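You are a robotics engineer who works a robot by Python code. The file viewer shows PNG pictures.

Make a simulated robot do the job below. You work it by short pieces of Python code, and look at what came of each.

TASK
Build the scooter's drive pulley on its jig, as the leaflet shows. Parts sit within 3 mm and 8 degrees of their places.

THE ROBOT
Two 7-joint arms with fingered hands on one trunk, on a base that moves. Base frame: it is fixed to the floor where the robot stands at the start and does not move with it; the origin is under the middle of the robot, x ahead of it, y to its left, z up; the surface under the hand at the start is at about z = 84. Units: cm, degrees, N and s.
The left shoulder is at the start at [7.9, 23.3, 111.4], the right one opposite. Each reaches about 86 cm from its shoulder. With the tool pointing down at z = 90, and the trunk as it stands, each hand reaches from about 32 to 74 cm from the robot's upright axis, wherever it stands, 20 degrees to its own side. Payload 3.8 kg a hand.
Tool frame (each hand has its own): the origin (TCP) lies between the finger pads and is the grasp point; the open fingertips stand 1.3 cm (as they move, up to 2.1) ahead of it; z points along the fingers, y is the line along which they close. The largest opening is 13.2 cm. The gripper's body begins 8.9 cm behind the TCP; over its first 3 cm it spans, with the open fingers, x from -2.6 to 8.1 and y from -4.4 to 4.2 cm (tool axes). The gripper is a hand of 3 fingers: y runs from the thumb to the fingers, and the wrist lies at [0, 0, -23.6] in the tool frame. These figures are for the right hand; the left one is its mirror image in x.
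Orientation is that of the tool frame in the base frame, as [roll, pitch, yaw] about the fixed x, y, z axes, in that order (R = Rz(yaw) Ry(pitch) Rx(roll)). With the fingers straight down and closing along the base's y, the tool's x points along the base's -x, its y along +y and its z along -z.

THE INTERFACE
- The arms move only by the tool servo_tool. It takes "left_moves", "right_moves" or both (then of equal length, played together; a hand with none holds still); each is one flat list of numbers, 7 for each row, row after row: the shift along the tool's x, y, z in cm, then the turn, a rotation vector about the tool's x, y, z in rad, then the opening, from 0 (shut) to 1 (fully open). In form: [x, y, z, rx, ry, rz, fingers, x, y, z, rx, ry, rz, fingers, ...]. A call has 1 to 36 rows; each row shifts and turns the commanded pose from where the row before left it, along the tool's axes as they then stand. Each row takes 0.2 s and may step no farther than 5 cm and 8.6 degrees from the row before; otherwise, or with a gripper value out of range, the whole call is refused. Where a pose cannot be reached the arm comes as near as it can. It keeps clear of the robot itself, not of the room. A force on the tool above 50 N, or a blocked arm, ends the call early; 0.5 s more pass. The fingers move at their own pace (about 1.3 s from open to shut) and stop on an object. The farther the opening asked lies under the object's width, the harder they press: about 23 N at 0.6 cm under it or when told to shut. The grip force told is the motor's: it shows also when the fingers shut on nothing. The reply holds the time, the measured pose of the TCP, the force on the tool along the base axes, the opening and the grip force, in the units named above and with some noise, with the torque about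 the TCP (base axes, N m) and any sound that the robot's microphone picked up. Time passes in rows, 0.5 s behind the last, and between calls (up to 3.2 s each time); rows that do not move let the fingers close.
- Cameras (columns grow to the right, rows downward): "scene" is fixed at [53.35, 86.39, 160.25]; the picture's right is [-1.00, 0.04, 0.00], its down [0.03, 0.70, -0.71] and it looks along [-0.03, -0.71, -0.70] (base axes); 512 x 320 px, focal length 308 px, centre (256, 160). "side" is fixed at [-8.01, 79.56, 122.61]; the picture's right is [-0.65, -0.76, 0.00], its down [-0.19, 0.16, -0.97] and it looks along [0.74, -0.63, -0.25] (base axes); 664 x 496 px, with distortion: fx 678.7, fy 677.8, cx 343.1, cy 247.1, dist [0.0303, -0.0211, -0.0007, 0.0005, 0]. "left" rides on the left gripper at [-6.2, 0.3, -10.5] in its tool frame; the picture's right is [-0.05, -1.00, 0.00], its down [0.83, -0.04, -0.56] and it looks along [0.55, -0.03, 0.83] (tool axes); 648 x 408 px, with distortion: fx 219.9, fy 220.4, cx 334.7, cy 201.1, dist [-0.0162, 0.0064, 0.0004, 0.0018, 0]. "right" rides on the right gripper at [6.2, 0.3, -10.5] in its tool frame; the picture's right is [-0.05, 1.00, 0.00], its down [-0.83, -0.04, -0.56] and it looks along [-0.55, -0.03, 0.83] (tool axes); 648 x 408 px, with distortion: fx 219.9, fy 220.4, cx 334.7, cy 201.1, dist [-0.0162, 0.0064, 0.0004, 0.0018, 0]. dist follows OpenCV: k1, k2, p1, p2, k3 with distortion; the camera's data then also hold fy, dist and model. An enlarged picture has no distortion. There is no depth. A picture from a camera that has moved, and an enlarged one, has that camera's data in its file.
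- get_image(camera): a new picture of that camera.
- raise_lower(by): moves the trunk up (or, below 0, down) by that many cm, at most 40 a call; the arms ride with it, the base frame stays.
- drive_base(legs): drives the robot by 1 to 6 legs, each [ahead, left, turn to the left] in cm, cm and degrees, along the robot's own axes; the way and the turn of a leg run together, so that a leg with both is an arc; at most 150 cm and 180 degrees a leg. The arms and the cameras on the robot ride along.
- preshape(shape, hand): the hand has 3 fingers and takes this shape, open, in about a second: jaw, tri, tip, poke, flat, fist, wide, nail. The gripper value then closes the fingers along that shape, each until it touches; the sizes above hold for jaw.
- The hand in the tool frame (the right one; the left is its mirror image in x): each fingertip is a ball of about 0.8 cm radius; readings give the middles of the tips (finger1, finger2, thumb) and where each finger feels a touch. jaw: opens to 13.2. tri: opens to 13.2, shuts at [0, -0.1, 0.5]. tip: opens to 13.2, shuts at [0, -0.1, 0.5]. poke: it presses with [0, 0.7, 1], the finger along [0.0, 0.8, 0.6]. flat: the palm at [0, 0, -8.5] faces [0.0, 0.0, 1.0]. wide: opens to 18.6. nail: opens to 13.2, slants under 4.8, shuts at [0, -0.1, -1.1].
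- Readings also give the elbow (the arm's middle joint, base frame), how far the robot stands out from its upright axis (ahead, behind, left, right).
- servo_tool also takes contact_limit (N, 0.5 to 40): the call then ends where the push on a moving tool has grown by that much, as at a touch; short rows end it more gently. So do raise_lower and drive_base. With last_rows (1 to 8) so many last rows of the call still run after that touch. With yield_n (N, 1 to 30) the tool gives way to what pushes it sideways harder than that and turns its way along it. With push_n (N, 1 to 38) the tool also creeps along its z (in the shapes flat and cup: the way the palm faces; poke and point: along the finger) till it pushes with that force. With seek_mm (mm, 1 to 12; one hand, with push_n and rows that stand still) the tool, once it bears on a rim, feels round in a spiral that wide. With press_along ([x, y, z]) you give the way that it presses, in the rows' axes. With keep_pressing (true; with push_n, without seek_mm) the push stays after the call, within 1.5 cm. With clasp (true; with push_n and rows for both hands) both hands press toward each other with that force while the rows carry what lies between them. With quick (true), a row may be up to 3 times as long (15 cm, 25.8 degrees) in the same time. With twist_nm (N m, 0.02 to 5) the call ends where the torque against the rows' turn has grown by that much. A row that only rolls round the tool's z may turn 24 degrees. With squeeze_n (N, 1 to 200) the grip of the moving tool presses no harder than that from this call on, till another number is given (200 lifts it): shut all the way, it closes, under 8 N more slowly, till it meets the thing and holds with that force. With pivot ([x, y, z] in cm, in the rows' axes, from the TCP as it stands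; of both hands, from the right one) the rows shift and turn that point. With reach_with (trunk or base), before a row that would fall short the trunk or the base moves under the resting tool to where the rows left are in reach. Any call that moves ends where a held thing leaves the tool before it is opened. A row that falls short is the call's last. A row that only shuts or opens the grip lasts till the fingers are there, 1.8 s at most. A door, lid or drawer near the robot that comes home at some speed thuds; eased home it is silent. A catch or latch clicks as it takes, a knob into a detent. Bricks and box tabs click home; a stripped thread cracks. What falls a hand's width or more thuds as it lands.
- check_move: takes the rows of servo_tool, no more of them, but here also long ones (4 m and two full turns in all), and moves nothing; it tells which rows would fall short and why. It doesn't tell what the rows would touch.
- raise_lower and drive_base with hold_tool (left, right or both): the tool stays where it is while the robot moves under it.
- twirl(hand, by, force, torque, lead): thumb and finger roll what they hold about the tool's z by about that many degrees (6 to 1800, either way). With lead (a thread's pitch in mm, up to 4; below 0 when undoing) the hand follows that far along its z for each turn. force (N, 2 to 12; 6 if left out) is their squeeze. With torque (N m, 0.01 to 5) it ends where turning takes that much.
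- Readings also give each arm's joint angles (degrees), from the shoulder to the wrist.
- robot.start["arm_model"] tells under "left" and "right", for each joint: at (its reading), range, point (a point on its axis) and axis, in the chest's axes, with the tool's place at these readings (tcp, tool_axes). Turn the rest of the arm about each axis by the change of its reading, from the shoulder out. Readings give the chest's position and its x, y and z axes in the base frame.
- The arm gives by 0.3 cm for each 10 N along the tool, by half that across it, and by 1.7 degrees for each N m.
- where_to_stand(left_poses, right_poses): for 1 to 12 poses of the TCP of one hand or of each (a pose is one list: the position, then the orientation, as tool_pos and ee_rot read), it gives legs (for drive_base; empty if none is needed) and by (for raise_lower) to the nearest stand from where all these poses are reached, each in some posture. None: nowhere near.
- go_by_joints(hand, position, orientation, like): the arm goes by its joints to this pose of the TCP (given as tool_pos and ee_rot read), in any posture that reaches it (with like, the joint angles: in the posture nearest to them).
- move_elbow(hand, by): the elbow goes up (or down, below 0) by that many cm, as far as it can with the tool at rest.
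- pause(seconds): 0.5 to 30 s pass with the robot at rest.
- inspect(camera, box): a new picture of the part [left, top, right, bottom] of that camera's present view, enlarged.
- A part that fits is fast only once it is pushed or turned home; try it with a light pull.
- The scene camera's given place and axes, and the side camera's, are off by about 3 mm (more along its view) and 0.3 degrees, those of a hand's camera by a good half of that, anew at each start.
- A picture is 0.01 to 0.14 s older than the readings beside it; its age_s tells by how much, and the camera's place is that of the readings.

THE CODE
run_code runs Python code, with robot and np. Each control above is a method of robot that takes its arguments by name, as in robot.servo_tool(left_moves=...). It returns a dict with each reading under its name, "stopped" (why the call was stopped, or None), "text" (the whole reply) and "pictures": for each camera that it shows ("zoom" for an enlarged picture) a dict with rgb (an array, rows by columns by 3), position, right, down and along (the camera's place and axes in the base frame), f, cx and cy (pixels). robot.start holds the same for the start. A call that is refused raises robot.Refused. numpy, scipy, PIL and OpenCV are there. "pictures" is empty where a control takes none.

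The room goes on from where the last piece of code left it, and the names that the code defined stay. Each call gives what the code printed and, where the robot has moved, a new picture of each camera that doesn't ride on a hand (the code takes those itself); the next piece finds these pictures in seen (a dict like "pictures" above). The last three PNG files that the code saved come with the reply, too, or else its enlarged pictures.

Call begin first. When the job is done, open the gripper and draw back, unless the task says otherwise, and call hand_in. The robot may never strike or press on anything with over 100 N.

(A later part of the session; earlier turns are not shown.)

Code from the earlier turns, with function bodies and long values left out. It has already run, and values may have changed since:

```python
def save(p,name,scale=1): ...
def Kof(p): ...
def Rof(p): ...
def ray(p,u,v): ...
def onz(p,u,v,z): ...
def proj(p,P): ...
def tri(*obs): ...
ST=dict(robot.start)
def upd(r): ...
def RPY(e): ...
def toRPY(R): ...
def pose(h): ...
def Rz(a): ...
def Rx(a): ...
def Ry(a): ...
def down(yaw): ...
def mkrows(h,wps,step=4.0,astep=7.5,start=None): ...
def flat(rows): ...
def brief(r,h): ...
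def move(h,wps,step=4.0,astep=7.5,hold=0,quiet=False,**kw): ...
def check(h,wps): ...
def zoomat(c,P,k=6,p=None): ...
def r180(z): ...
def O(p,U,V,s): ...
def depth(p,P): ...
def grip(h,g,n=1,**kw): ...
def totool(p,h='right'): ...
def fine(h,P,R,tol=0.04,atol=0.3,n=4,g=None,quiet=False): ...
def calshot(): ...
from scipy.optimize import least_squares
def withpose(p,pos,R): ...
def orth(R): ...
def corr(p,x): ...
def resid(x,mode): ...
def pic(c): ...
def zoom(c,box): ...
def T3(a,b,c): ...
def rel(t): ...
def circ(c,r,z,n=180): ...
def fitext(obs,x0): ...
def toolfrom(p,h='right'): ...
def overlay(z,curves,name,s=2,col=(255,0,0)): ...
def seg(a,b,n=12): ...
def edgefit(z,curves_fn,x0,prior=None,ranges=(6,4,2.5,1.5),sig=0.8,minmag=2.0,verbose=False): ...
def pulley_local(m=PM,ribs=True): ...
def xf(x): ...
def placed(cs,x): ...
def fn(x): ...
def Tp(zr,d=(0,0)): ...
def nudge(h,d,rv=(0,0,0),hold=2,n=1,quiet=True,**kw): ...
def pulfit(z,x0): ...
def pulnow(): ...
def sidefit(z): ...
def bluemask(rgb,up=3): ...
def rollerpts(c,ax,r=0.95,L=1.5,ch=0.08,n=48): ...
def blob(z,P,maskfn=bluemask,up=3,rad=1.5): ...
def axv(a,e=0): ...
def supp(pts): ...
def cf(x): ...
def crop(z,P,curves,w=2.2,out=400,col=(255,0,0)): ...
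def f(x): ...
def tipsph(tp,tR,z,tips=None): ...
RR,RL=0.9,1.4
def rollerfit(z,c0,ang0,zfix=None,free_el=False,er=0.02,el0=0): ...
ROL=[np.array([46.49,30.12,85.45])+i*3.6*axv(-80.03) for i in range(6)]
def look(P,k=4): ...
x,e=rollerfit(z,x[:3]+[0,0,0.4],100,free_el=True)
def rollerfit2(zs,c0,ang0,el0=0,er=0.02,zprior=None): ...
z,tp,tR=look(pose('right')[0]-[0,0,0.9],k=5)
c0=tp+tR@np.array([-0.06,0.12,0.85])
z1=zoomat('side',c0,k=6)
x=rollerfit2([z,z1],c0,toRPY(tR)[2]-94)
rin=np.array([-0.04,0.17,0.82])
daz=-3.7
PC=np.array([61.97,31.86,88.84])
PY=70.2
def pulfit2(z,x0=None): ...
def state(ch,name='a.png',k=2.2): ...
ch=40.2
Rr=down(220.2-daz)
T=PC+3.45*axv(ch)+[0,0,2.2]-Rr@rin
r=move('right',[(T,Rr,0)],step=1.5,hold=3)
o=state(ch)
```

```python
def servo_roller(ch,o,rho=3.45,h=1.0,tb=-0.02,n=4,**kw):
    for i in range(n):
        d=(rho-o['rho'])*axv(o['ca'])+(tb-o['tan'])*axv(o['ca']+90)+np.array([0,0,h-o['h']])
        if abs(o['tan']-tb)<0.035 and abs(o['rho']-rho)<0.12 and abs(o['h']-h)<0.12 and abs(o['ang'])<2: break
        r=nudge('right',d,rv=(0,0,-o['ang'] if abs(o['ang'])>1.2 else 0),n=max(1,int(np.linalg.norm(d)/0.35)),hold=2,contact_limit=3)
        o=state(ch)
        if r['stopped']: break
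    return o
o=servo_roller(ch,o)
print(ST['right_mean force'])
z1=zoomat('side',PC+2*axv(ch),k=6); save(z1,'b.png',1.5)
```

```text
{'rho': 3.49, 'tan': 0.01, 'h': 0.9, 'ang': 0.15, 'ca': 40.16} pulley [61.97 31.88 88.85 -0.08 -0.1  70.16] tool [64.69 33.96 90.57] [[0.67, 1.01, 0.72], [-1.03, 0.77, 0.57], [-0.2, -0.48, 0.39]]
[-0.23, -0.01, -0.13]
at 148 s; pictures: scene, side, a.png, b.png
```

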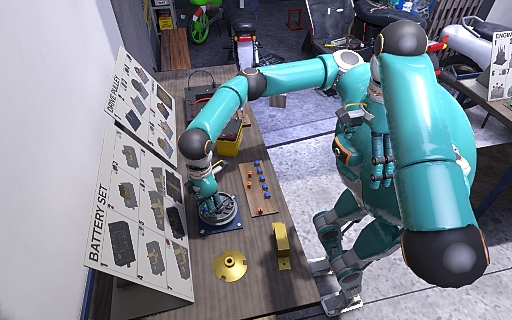

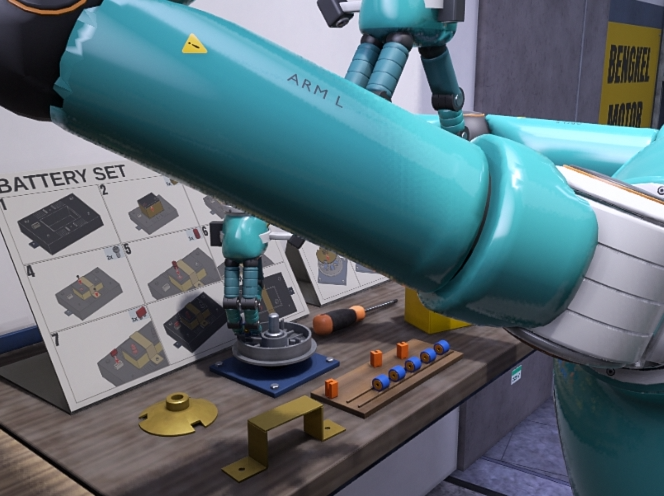

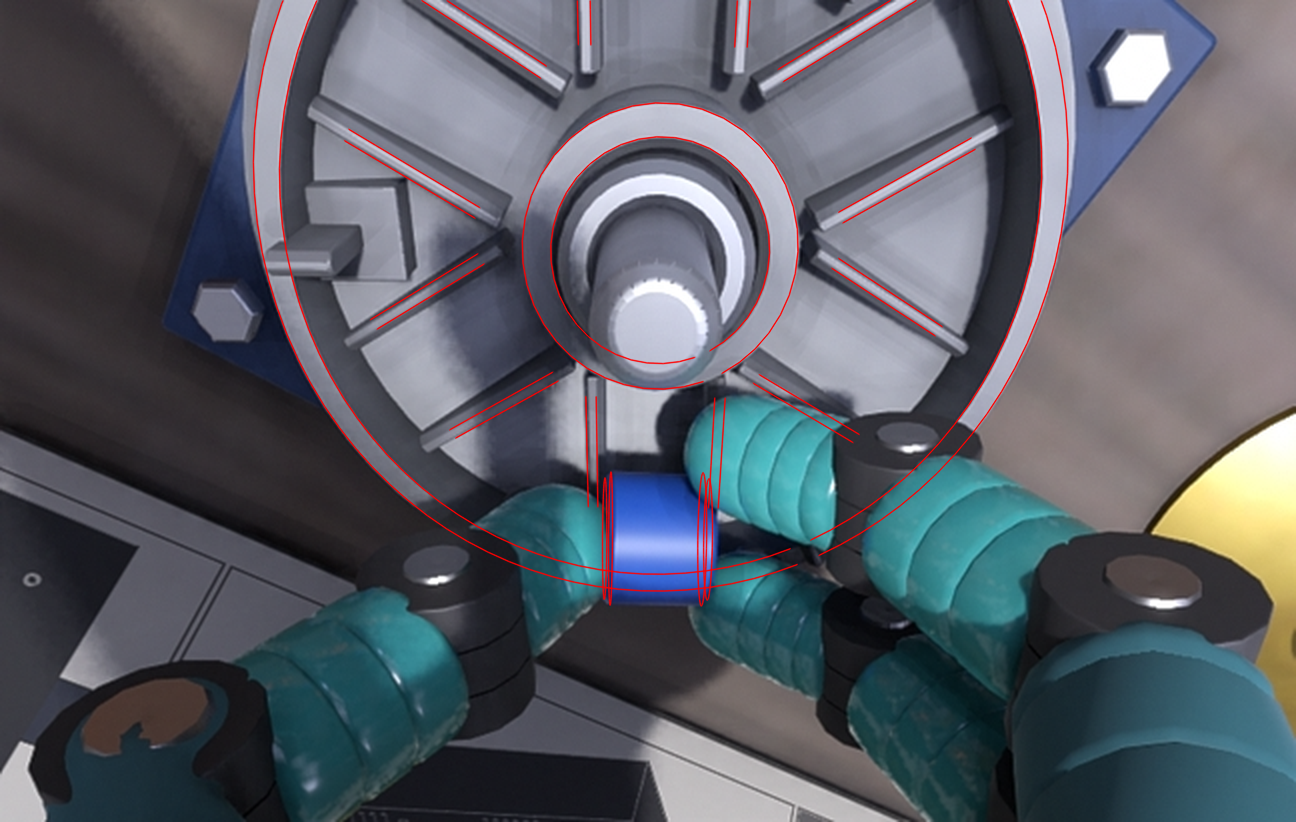

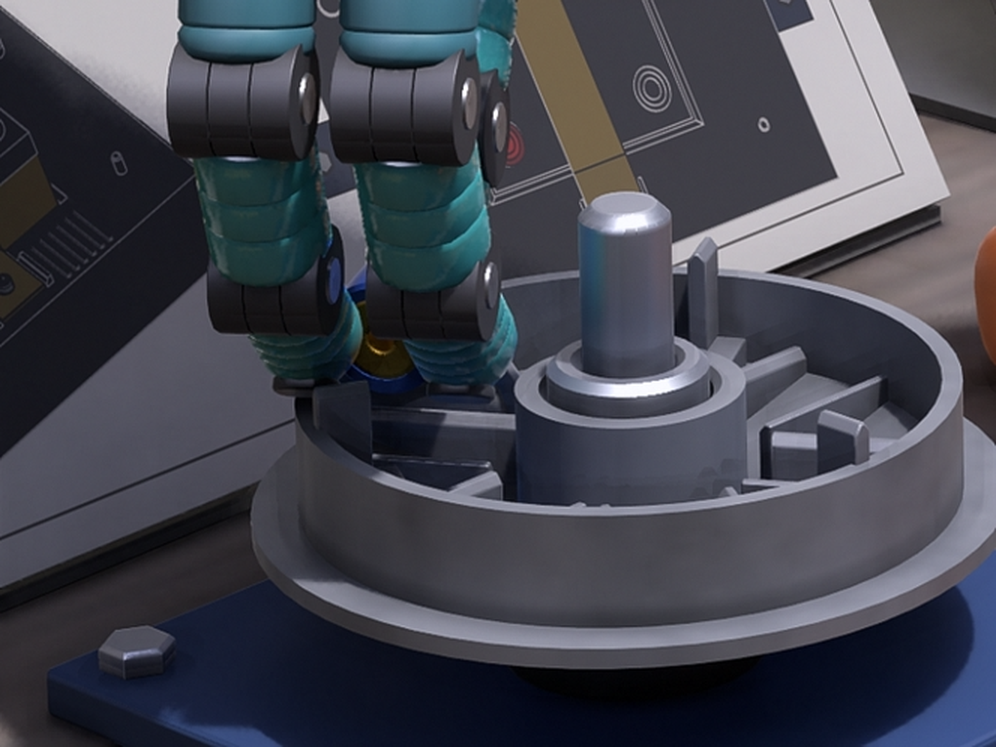

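```python
r=nudge('right',[0,0,-0.12]-0.03*axv(ch+90),hold=3,squeeze_n=2,quiet=False)
o=state(ch,None)
if abs(o['tan']+0.02)<0.06:
    r=grip('right',0.14,n=4)
    r=nudge('right',[0,0,3.5],n=4,hold=2)
    p=pic('right'); z=zoomat('right',PC+2*axv(ch),k=2.5,p=p); save(z,'a.png',2)
    z1=zoomat('side',PC,k=6); save(z1,'b.png',1.5)
    z2=zoomat('scene',PC,k=6); save(z2,'c.png',2)
```

```text
t=148.5 right pos [64.74 33.95 90.43] rot [ 179.9   -0.1 -136.1] F [-0.1 -0.2  0.5] w 0.91 grip 2.4 | stopped: None
   >> right joints allow a turn about the tool's z of: [240.0, -100.0]
{'rho': 3.58, 'tan': 0.05, 'h': 1.02, 'ang': -0.83, 'ca': 40.26} pulley [61.98 31.9  88.67 -0.04 -0.17 70.26] tool [64.74 34.1  90.51] [[0.61, 0.83, 0.57], [-1.14, 1.04, 0.95], [-0.05, -0.5, 0.42]]
at 149 s; pictures: scene, side, 286_zoom.png, 287_zoom.png
```

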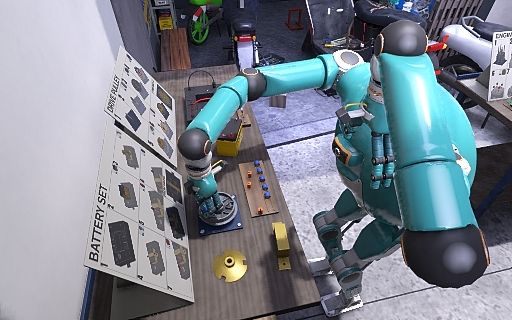

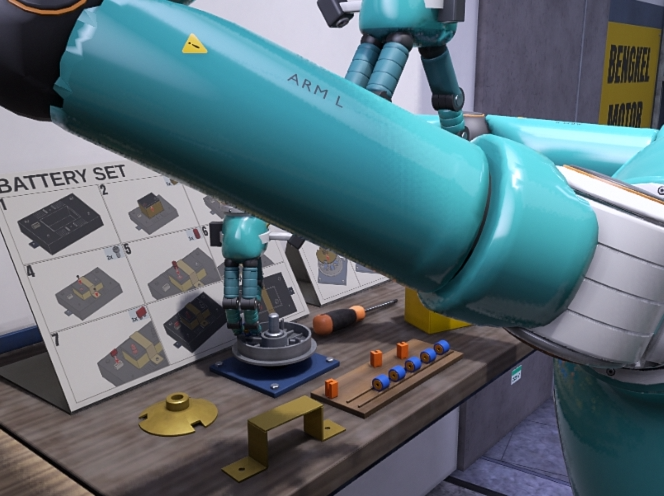

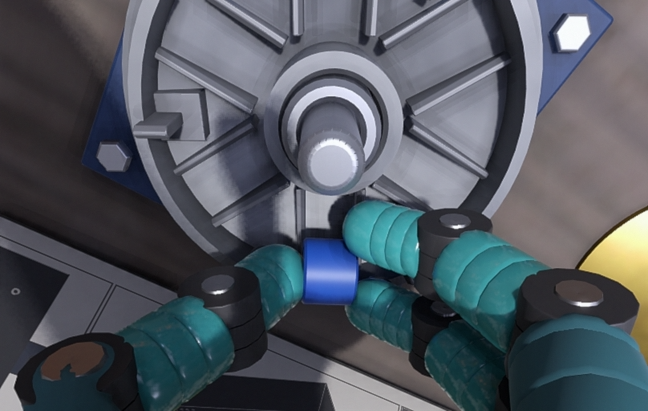

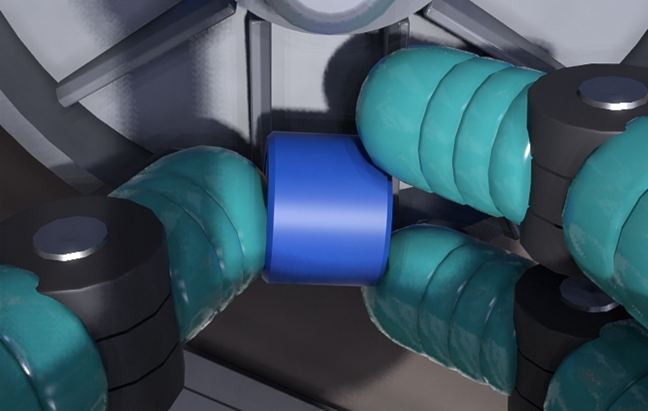

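```python
for i in range(4):
    r=nudge('right',(-0.02-o['tan'])*0.8*axv(ch+90)+(3.48-o['rho'])*0.5*axv(ch)+[0,0,0.06 if i==0 else 0],hold=2)
    o=state(ch,'a.png')
    if abs(o['tan']+0.02)<0.04: break
if abs(o['tan']+0.02)<0.05:
    r=grip('right',0.14,n=4)
    r=nudge('right',[0,0,3.5],n=4,hold=2)
    p=pic('right'); z=zoomat('right',PC+2*axv(ch),k=2.5,p=p); save(z,'a.png',2)
    z1=zoomat('side',PC,k=6); save(z1,'b.png',1.5)
    z2=zoomat('scene',PC,k=6); save(z2,'c.png',2)
```

```text
{'rho': 3.35, 'tan': -0.09, 'h': 0.87, 'ang': -0.99, 'ca': 40.16} pulley [61.92 31.9  88.73 -0.2   0.05 70.16] tool [64.6  33.84 90.42] [[0.58, 1.05, 0.59], [-0.96, 0.87, 0.73], [-0.08, -0.41, 0.41]]
{'rho': 3.51, 'tan': -0.04, 'h': 0.91, 'ang': -0.62, 'ca': 40.1} pulley [61.95 31.98 88.84 -0.17 -0.02 70.1 ] tool [64.74 34.05 90.57] [[0.57, 0.96, 0.62], [-0.97, 0.85, 0.48], [-0.05, -0.5, 0.42]]
t=151.5 right pos [64.78 33.98 90.49] rot [ 179.9   -0.2 -136.1] F [-0.1  0.8 -0.1] w 1.9 grip 0.0 | stopped: None
   >> right joints allow a turn about the tool's z of: [240.0, -100.0]
{'right_fingertips': [[1.2, 1.75, 0.59], [-1.19, 1.67, 0.49], [-0.02, -1.75, 0.32]]}
at 153 s; pictures: scene, side, a.png, b.png, c.png
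```

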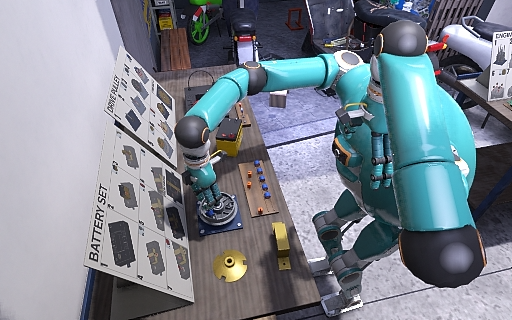

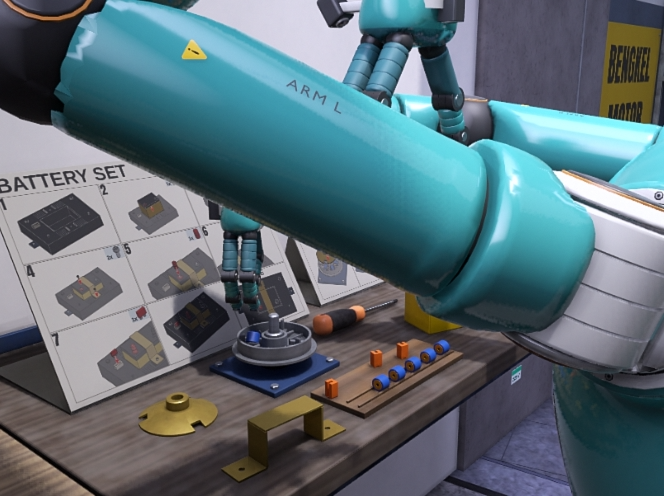

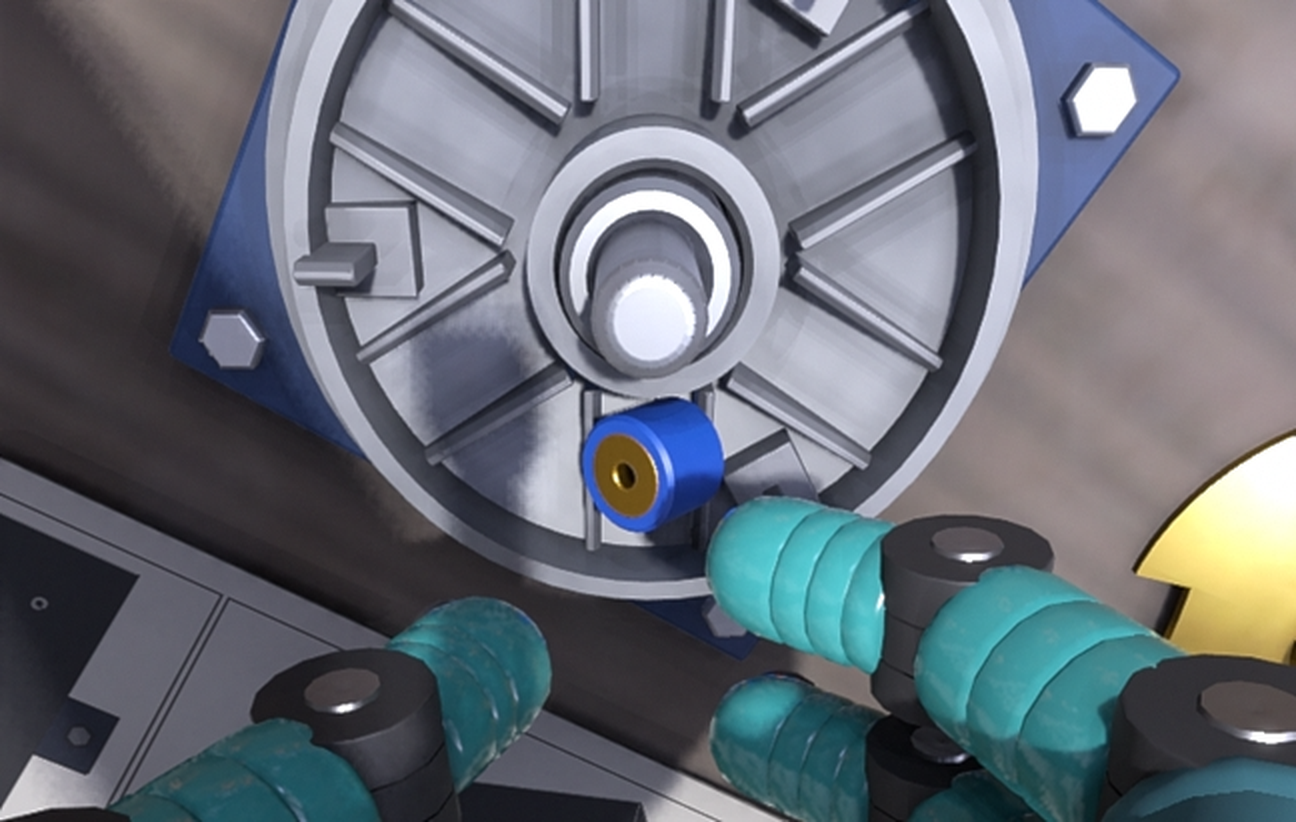

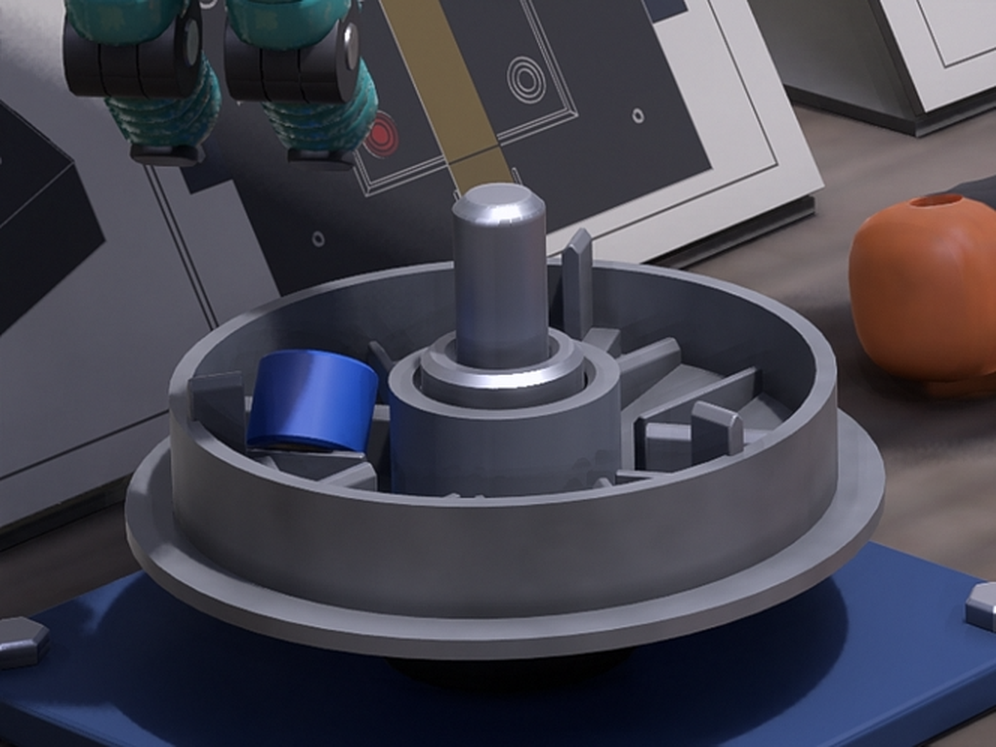

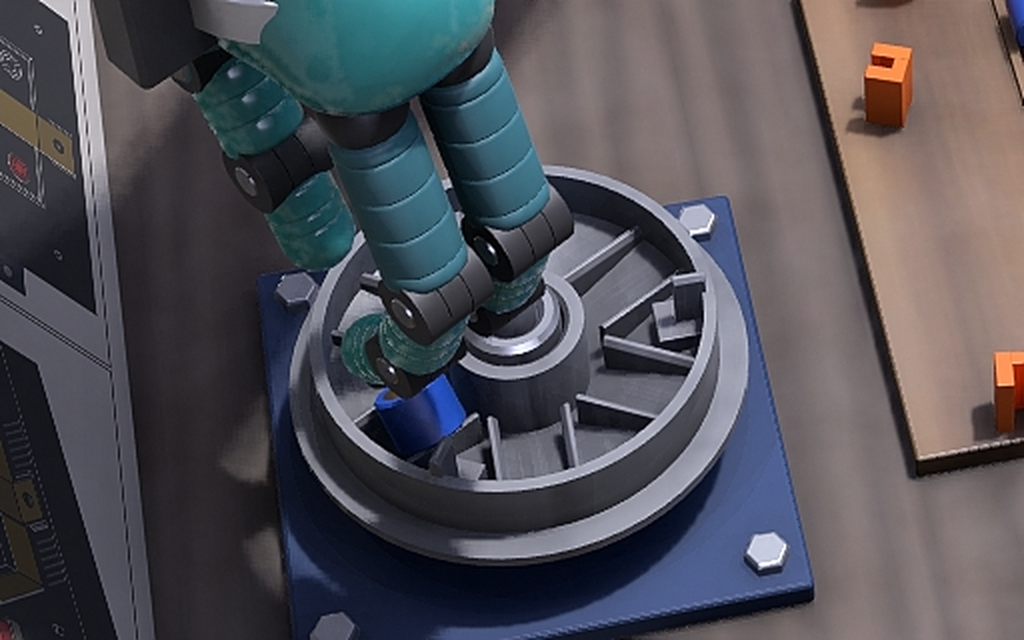

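```python
zA=z; zS=z1
r=move('right',[(PC+3.3*axv(ch)+2*axv(ch+90)+[0,0,7],down(220.2),1.0)],step=2,hold=6,squeeze_n=12); print(r['right_fingertips'])
def chf(ch): return np.array([axv(ch),axv(ch+90),[0,0,1]]).T
def lyingpose(ch,c0,az,el,name='a.png',side=True):
    p=pic('right'); zp=zoomat('right',PC,k=2.0,p=p); xp=pulfit2(zp); zr=zoomat('right',c0,k=5,p=p); zs=[zr]
    if side: zs.append(zoomat('side',c0,k=6))
    x=rollerfit2(zs,c0,az,el); ca=ch+xp[5]-PY
    print('pulley',xp,'roller in channel frame',chf(ca).T@(x[:3]-xp[:3]),'az',x[3]-ca,'el',x[4],x[5:])
    t=[crop(zr,x[:3],rollerpts(x[:3],axv(x[3],x[4]),RR,RL)+placed(pulley_local(),xp),w=2.5,out=640)]
    if side: t.append(crop(zs[1],x[:3],rollerpts(x[:3]+Rof(zs[1])@np.r_[x[5:7],0],axv(x[3],x[4]),RR,RL),w=2.5,out=640))
    save(np.hstack(t),name); return x,xp
xr,xp=lyingpose(ch,PC+3.2*axv(ch)+[0,0,-0.65],ch-90,52)
p=pic('right'); tp,tR=toolfrom(p); th=tp+tR@np.array(ST['right_fingertips'][2])
z=zoomat('right',th,k=3,p=p); _=overlay(z,tipsph(tp,tR,z),'b.png',1.5)
```

```text
t=154.6 right pos [63.21 35.6  95.88] rot [-179.8    0.1 -139.6] F [-0.8  0.   0.4] w 13.07 grip 0.0 | stopped: None
   >> right joints allow a turn about the tool's z of: [230.0, -110.0]
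[[1.21, 7.38, 0.58], [-1.2, 7.38, 0.62], [-0.01, -7.48, 0.43]]
pulley [61.99 31.87 88.78  0.01 -0.09 70.22] roller in channel frame [ 2.76  0.16 -0.16] az -94.2672955078414 el 53.50673033538412 [-0.06  0.4 ]
at 155 s; pictures: scene, side, a.png, b.png
```

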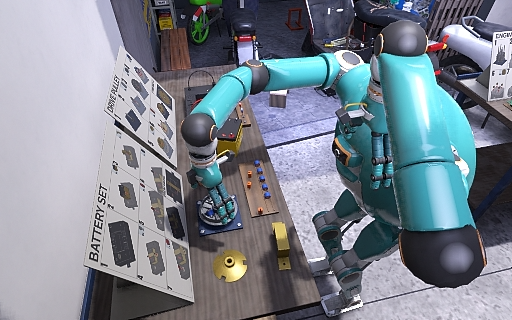

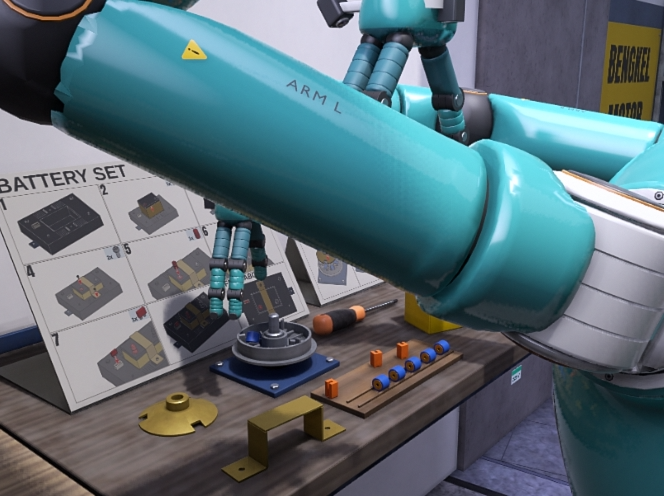

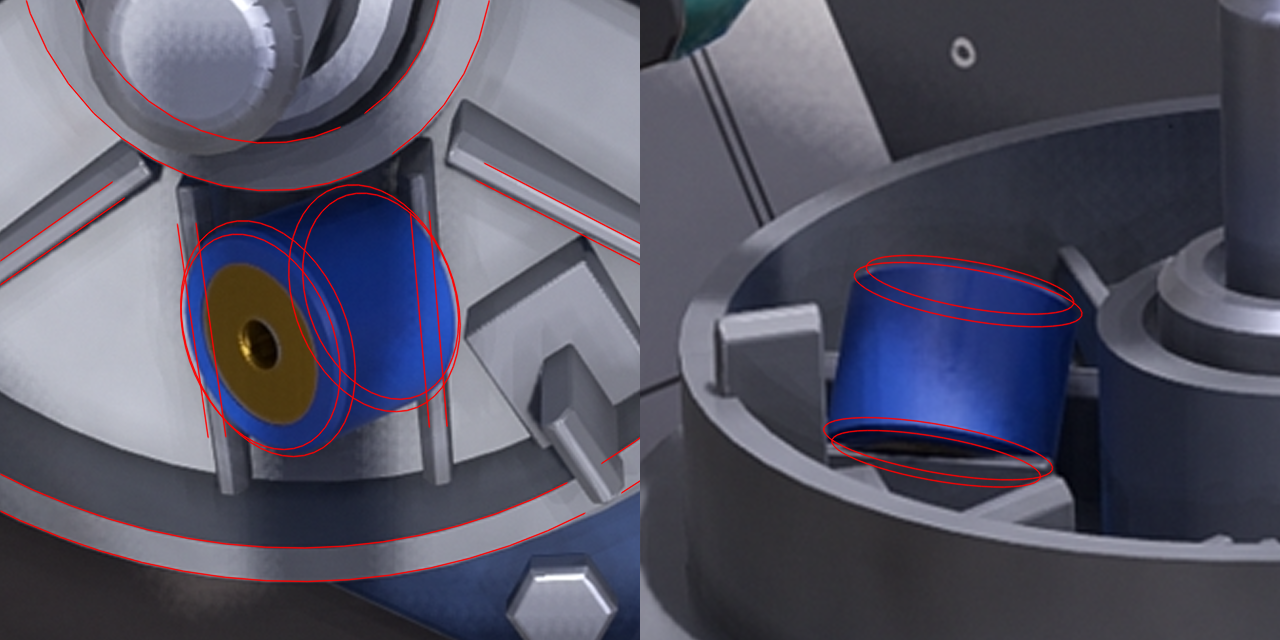

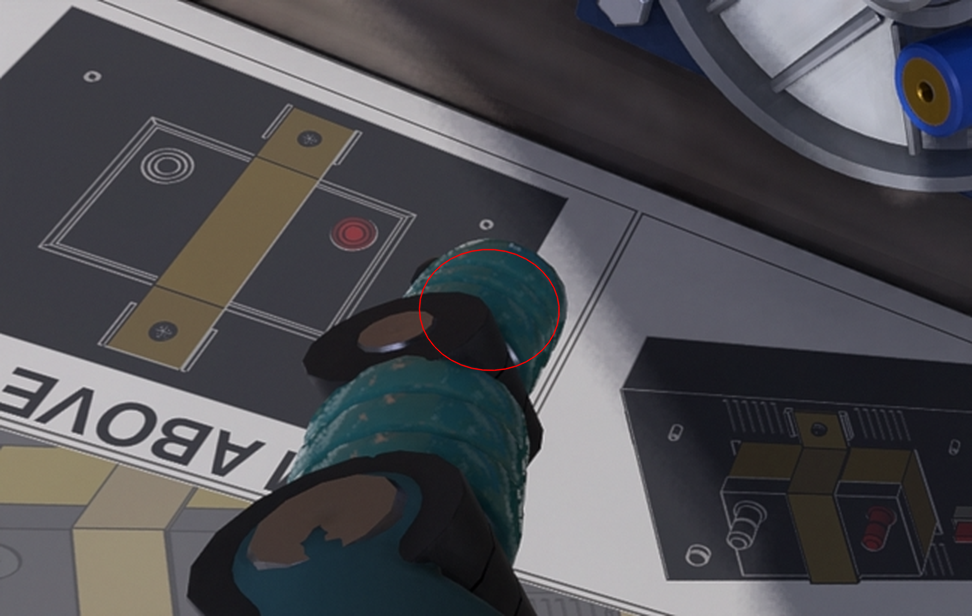

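```python
def rollerfit2(zs,c0,ang0,el0=0,er=0.02,w=0.3,wz=0.02):
    S=[(z,supp(blob(z,c0)),z['f']/depth(z,c0)) for z in zs]
    def f(x):
        o=[]
        for i,(z,s,px) in enumerate(S):
            d=Rof(z)@np.array([x[3+2*i],x[4+2*i],0]) if i>0 else 0
            e=(supp(proj(z,np.vstack(rollerpts(x[:3]+d,axv(x[3],x[4]),RR-er,RL-2*er))))-s)/px
            o.append(0.015*np.sign(e)*np.sqrt(np.log1p((np.where(e>0,e*0.6,e)/0.015)**2)))
        return np.r_[np.concatenate(o),x[5:]*w,(x[2]-c0[2])*wz]
    o=least_squares(f,[*c0,ang0,el0]+[0,0]*(len(zs)-1)); return o.x
xr,xp=lyingpose(ch,PC+3.0*axv(ch)+[0,0,-0.6],ch-100,54)
def thumbstate(ch,k=2.0):
    p=pic('right'); tp,tR=toolfrom(p); zp=zoomat('right',PC,k=k,p=p); xp=pulfit2(zp); ca=ch+xp[5]-PY
    th=chf(ca).T@(tp+tR@np.array(ST['right_fingertips'][2])-xp[:3]); print('thumb (rho,v,h)',th,'pulley',xp,ST.get('right_touch'),ST.get('right_mean force')); return th,ca,zp
Rt=down(220.2); thl=np.array([0,-7.48,0.43])
T=PC+chf(ch)@np.array([2.95,-1.25,2.0])-Rt@thl
r=move('right',[([T[0],T[1],96],Rt,1.0),(T,Rt,1.0)],step=1.5,hold=3,contact_limit=3)
th,ca,zp=thumbstate(ch); save(zp,'b.png',2)
z1=zoomat('side',PC+2*axv(ch),k=6); save(z1,'c.png',1.5)
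```

```text
pulley [61.99 31.87 88.78  0.   -0.08 70.22] roller in channel frame [ 2.87  0.12 -0.44] az -95.97757968453317 el 55.9070429461661 [0.03 0.14]
t=158.9 right pos [60.05 38.37 91.14] rot [ 179.8    0.5 -139.7] F [ 0.   0.3 -0.3] w 13.06 grip 0.1 | stopped: None
   >> right joints allow a turn about the tool's z of: [230.0, -110.0]
thumb (rho,v,h) [ 2.82 -1.23  1.81] pulley [61.95 31.9  88.82 -0.09  0.06 70.19] [[0.57, 0.96, 0.62], [-0.97, 0.85, 0.48], [-0.05, -0.5, 0.42]] [0.22, -0.34, -0.05]
at 159 s; pictures: scene, side, a.png, b.png, c.png
```

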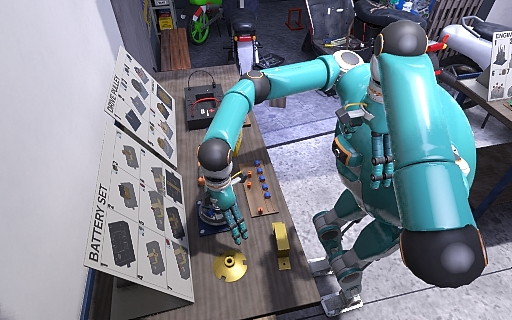

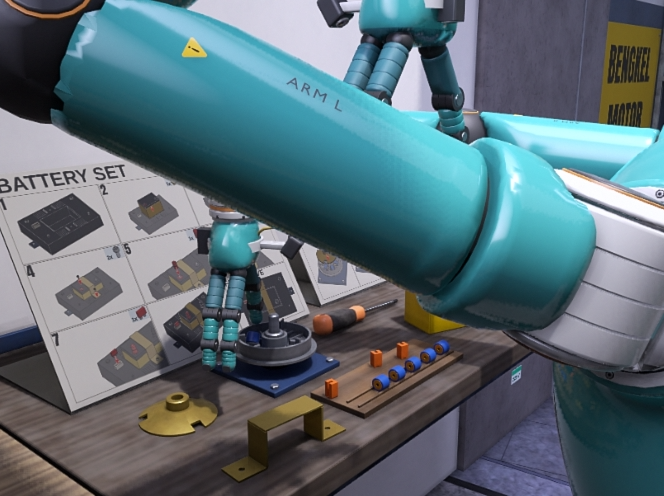

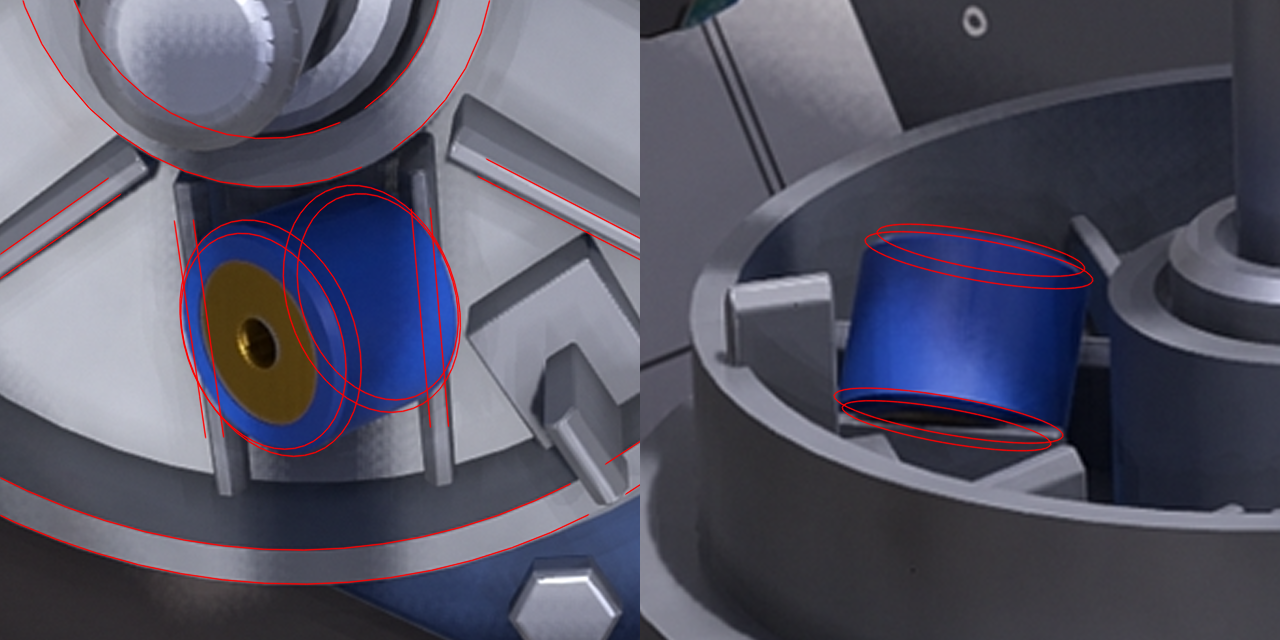

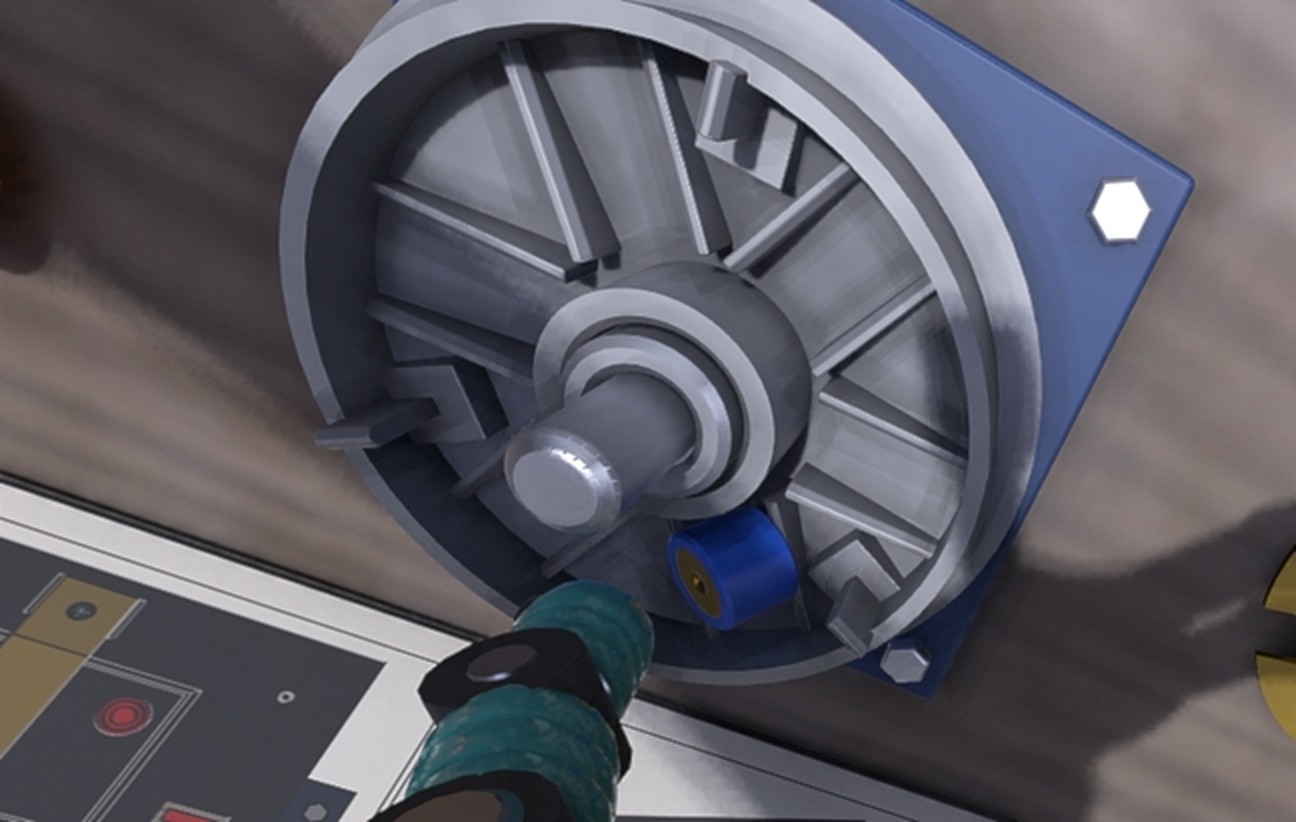

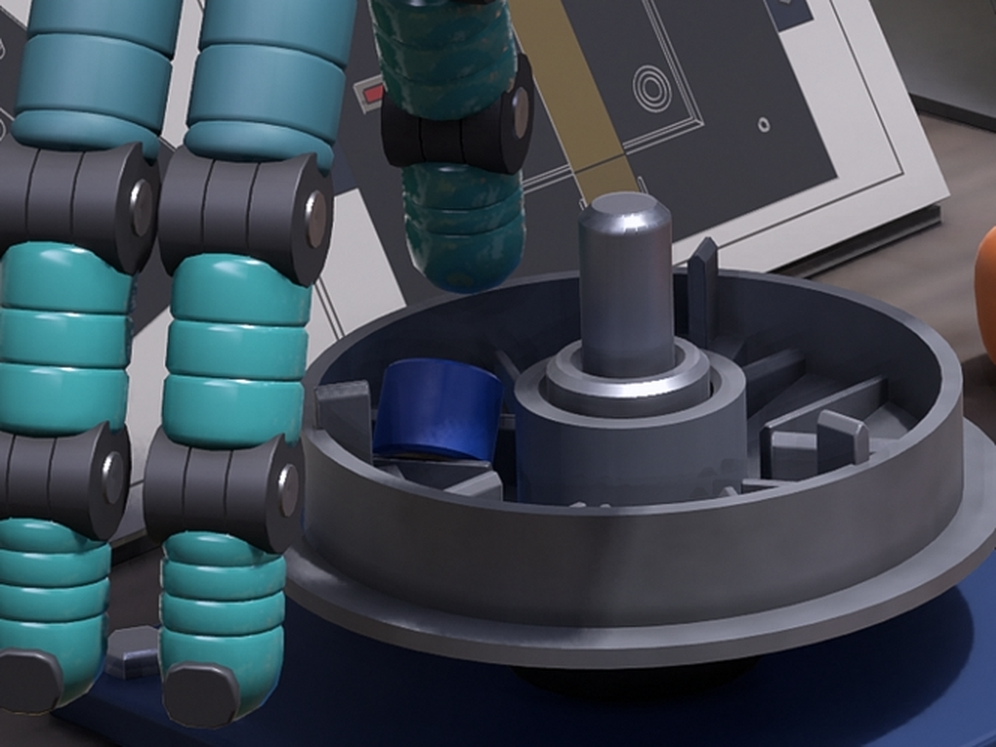

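```python
def upd(r):
    for k in ('left_touch','right_touch','left_mean force','right_mean force'): ST.pop(k,None)
    for k,v in r.items():
        if k!='pictures': ST[k]=v
    return r
tiles=[]
def snap(P):
    p=pic('right'); zr=zoomat('right',P,k=5,p=p); z1=zoomat('side',P,k=6)
    return np.vstack([crop(zr,P,[],w=2.5,out=420),crop(z1,P,[],w=2.5,out=420)])
Pr=PC+2.9*axv(ch)+[0,0,-0.3]
for tg in ([2.9,-1.25,0.55],[2.9,-1.22,0.15],[2.9,-1.2,-0.15]):
    r=nudge('right',chf(ca)@(np.array(tg)-th),n=4,hold=2,contact_limit=2.5)
    th,ca,zp=thumbstate(ch); tiles.append(snap(Pr))
    if r['stopped']: break
save(np.hstack(tiles),'a.png')
```

```text
thumb (rho,v,h) [ 2.97 -1.31  0.66] pulley [62.04 31.99 88.77 -0.1  -0.1  70.13] None [0.08, 0.07, -0.08]
thumb (rho,v,h) [ 2.82 -1.19  0.19] pulley [61.96 31.9  88.78 -0.04  0.02 70.25] None [-0.11, 0.5, -0.1]
thumb (rho,v,h) [ 2.77 -1.31 -0.03] pulley [61.91 31.89 88.84 -0.11 -0.01 70.47] [None, None, [-0.04, -7.02, 0.77]] [0.09, -0.7, 0.61]
at 163 s; pictures: scene, side, a.png
```

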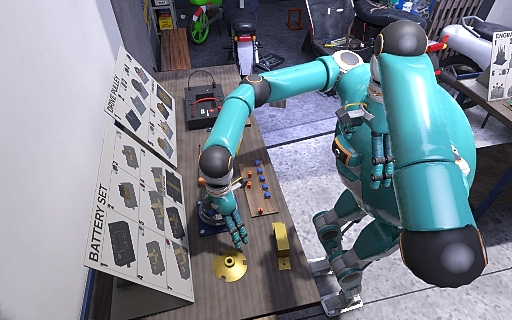

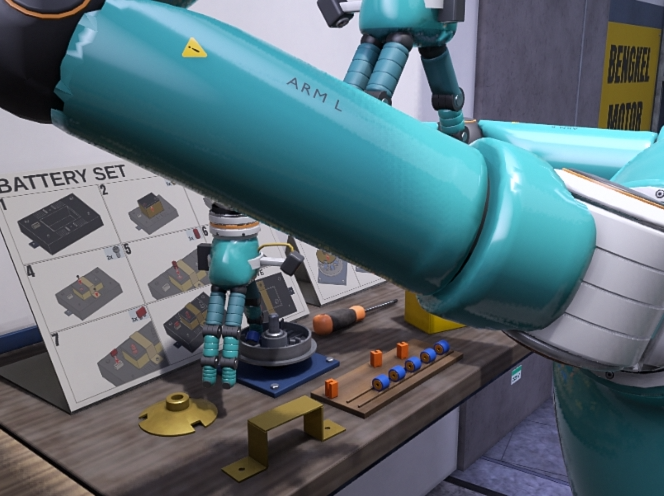

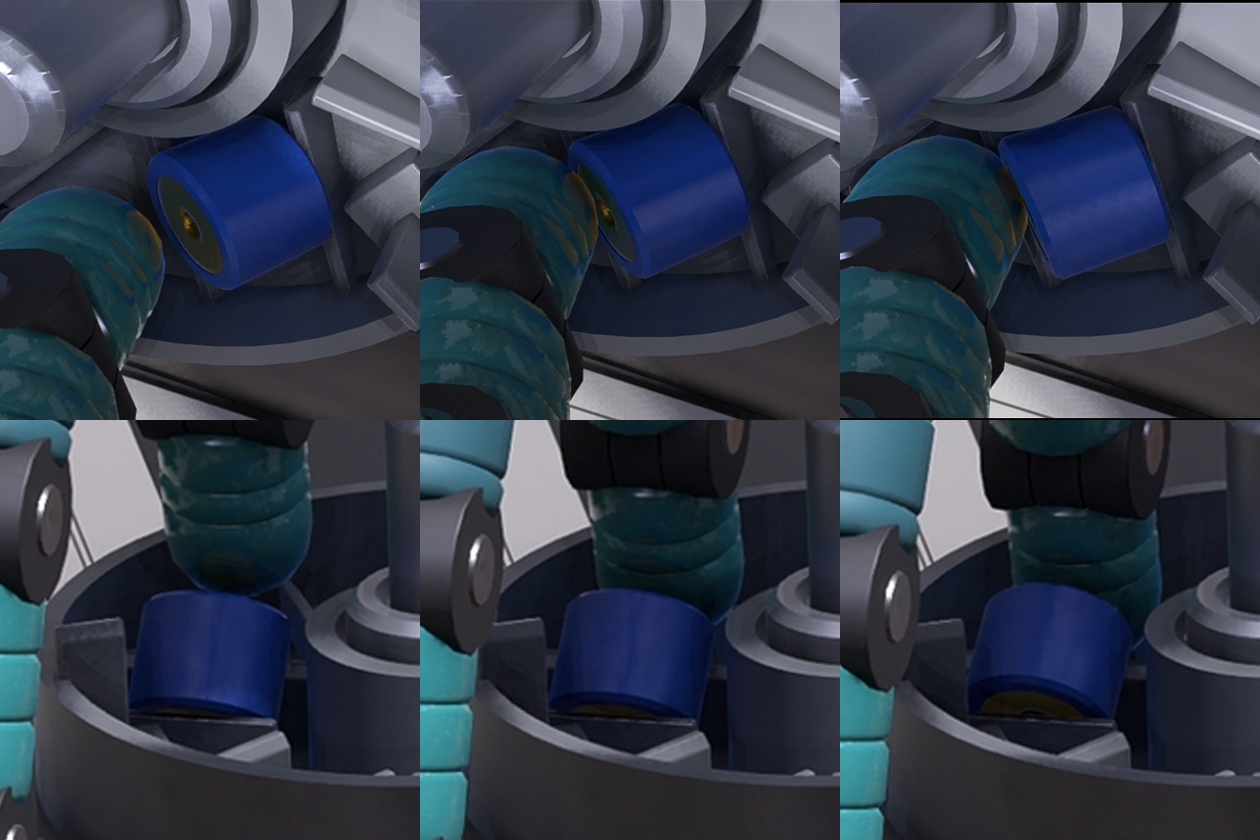

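```python
tiles=[]
r=nudge('right',chf(ca)@np.array([0.05,0.05,-0.22]),n=3,hold=2,contact_limit=2.5)
th,ca,zp=thumbstate(ch); tiles.append(snap(Pr))
r=nudge('right',chf(ca)@np.array([0.05,-0.25,0.05]),n=2,hold=1)
tiles.append(snap(Pr))
r=nudge('right',chf(ca)@np.array([0,0,1.8]),n=3,hold=2)
th,ca,zp=thumbstate(ch); tiles.append(snap(Pr))
save(np.hstack(tiles),'b.png')
xr,xp=lyingpose(ch,PC+2.9*axv(ch)+[0,0,-0.6],ch-90,30)
```

```text
t=164.7 right pos [60.16 38.64 89.05] rot [-179.7    0.5 -140. ] F [-0.6 -0.7  1.8] w 13.21 grip 0.1 | stopped: stopped in row 5 (right hand): the force on the tool changed by as much as was asked; the commanded pose now lies on the row's line, as far along as the tool got
   >> right joints allow a turn about the tool's z of: [220.0, -110.0]
   >> stopped in row 5 (right hand): the force on the tool changed by as much as was asked; the commanded pose now lies on the row's line, as far along as the tool got
thumb (rho,v,h) [ 2.92 -1.25 -0.3 ] pulley [61.98 31.94 88.76 -0.04 -0.01 70.68] [None, None, [0.0, -7.08, 1.1]] [0.08, -0.74, 3.03]
thumb (rho,v,h) [ 3.09 -1.53  1.62] pulley [61.93 31.94 88.75 -0.11 -0.02 70.96] None [0.06, -0.53, 0.12]
pulley [61.93 31.94 88.75 -0.12 -0.02 70.95] roller in channel frame [ 2.76  0.37 -0.36] az -90.26783285812812 el 36.72503828486484 [-0.01  0.1 ]
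at 167 s; pictures: scene, side, b.png, a.png
```

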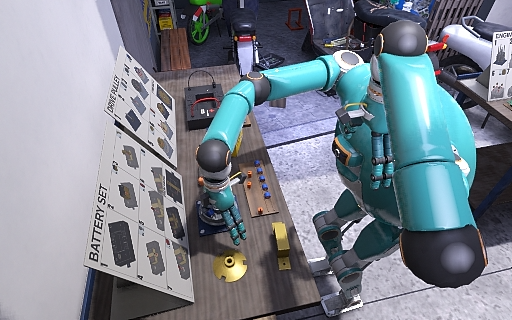

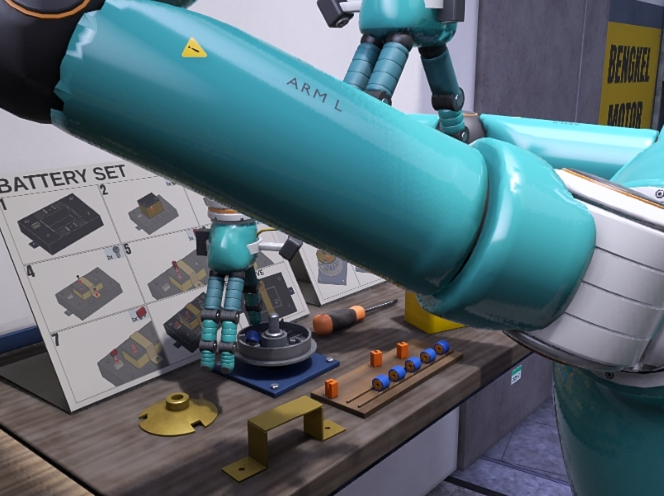

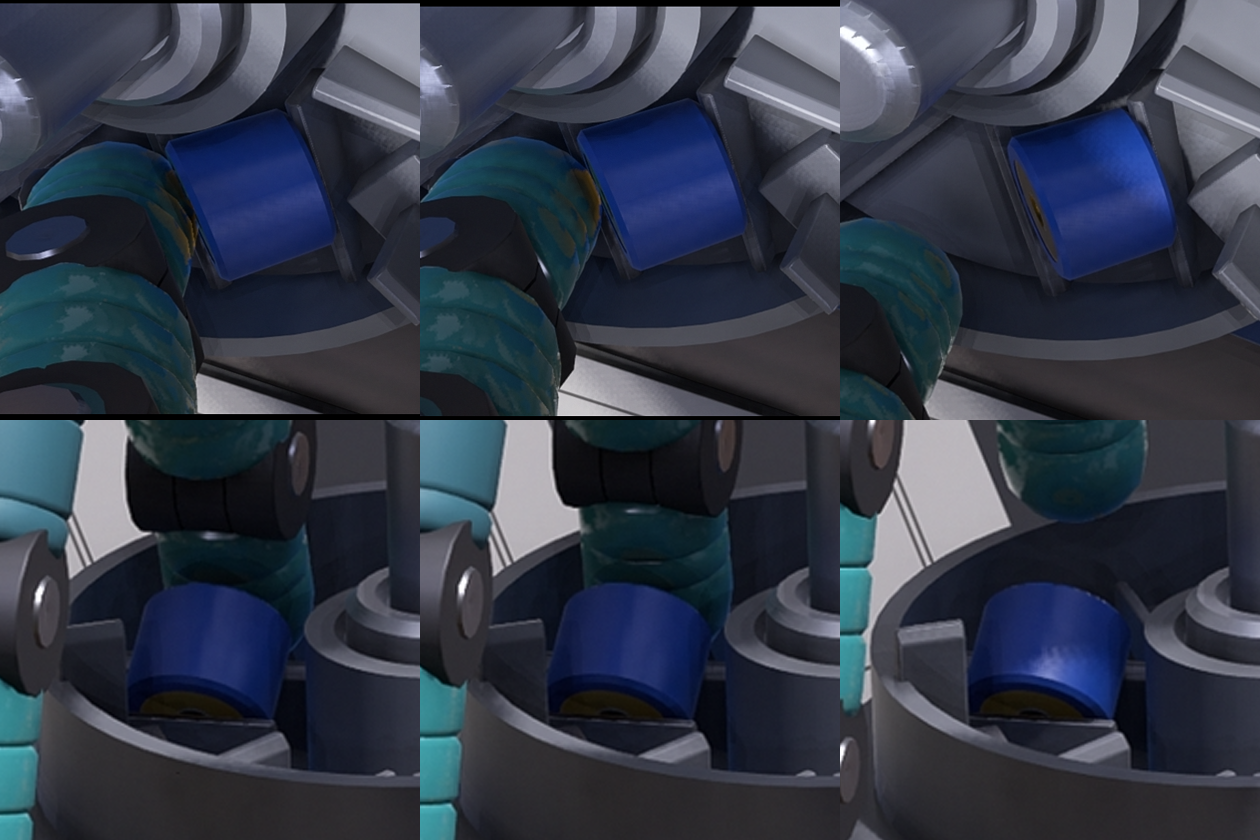

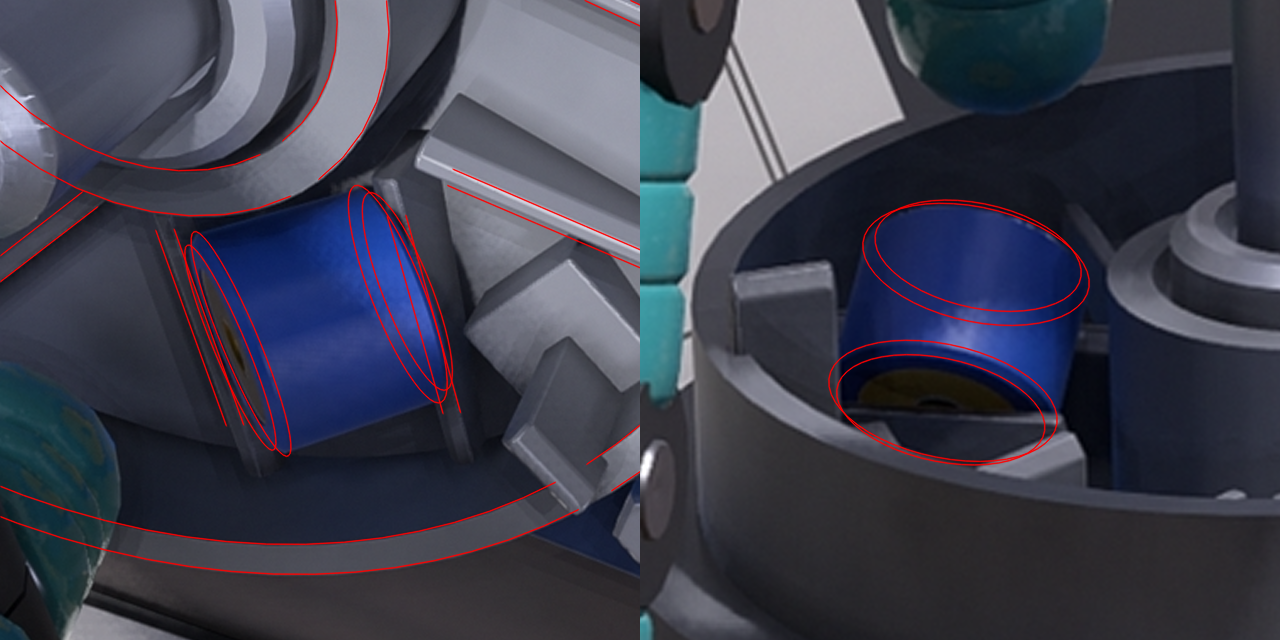

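```python
tiles=[]
r=nudge('right',chf(ca)@(np.array([2.85,0.45,1.9])-th),n=4,hold=2,contact_limit=2)
th,ca,zp=thumbstate(ch)
for tg in ([2.85,0.45,1.25],[2.85,0.2,1.05],[2.85,-0.05,0.7]):
    r=nudge('right',chf(ca)@(np.array(tg)-th),n=4,hold=2,contact_limit=2.5)
    th,ca,zp=thumbstate(ch); tiles.append(snap(Pr))
    if r['stopped']: break
save(np.hstack(tiles),'a.png')
```

```text
thumb (rho,v,h) [2.84 0.52 1.86] pulley [61.85 31.95 88.88 -0.04 -0.04 70.83] None [0.18, 0.05, 0.13]
thumb (rho,v,h) [2.87 0.54 1.18] pulley [61.95 32.   88.86 -2.58  0.64 69.61] [None, None, [0.0, -7.77, 1.19]] [-0.11, -0.13, 0.37]
thumb (rho,v,h) [2.61 0.05 1.15] pulley [61.98 31.88 88.87 -0.15 -0.01 69.7 ] None [0.09, -0.2, 0.06]
thumb (rho,v,h) [ 2.91 -0.08  0.82] pulley [61.95 31.88 88.81  0.01 -0.01 69.71] [None, None, [0.08, -7.54, 1.24]] [0.02, -0.28, 0.79]
at 172 s; pictures: scene, side, a.png
```

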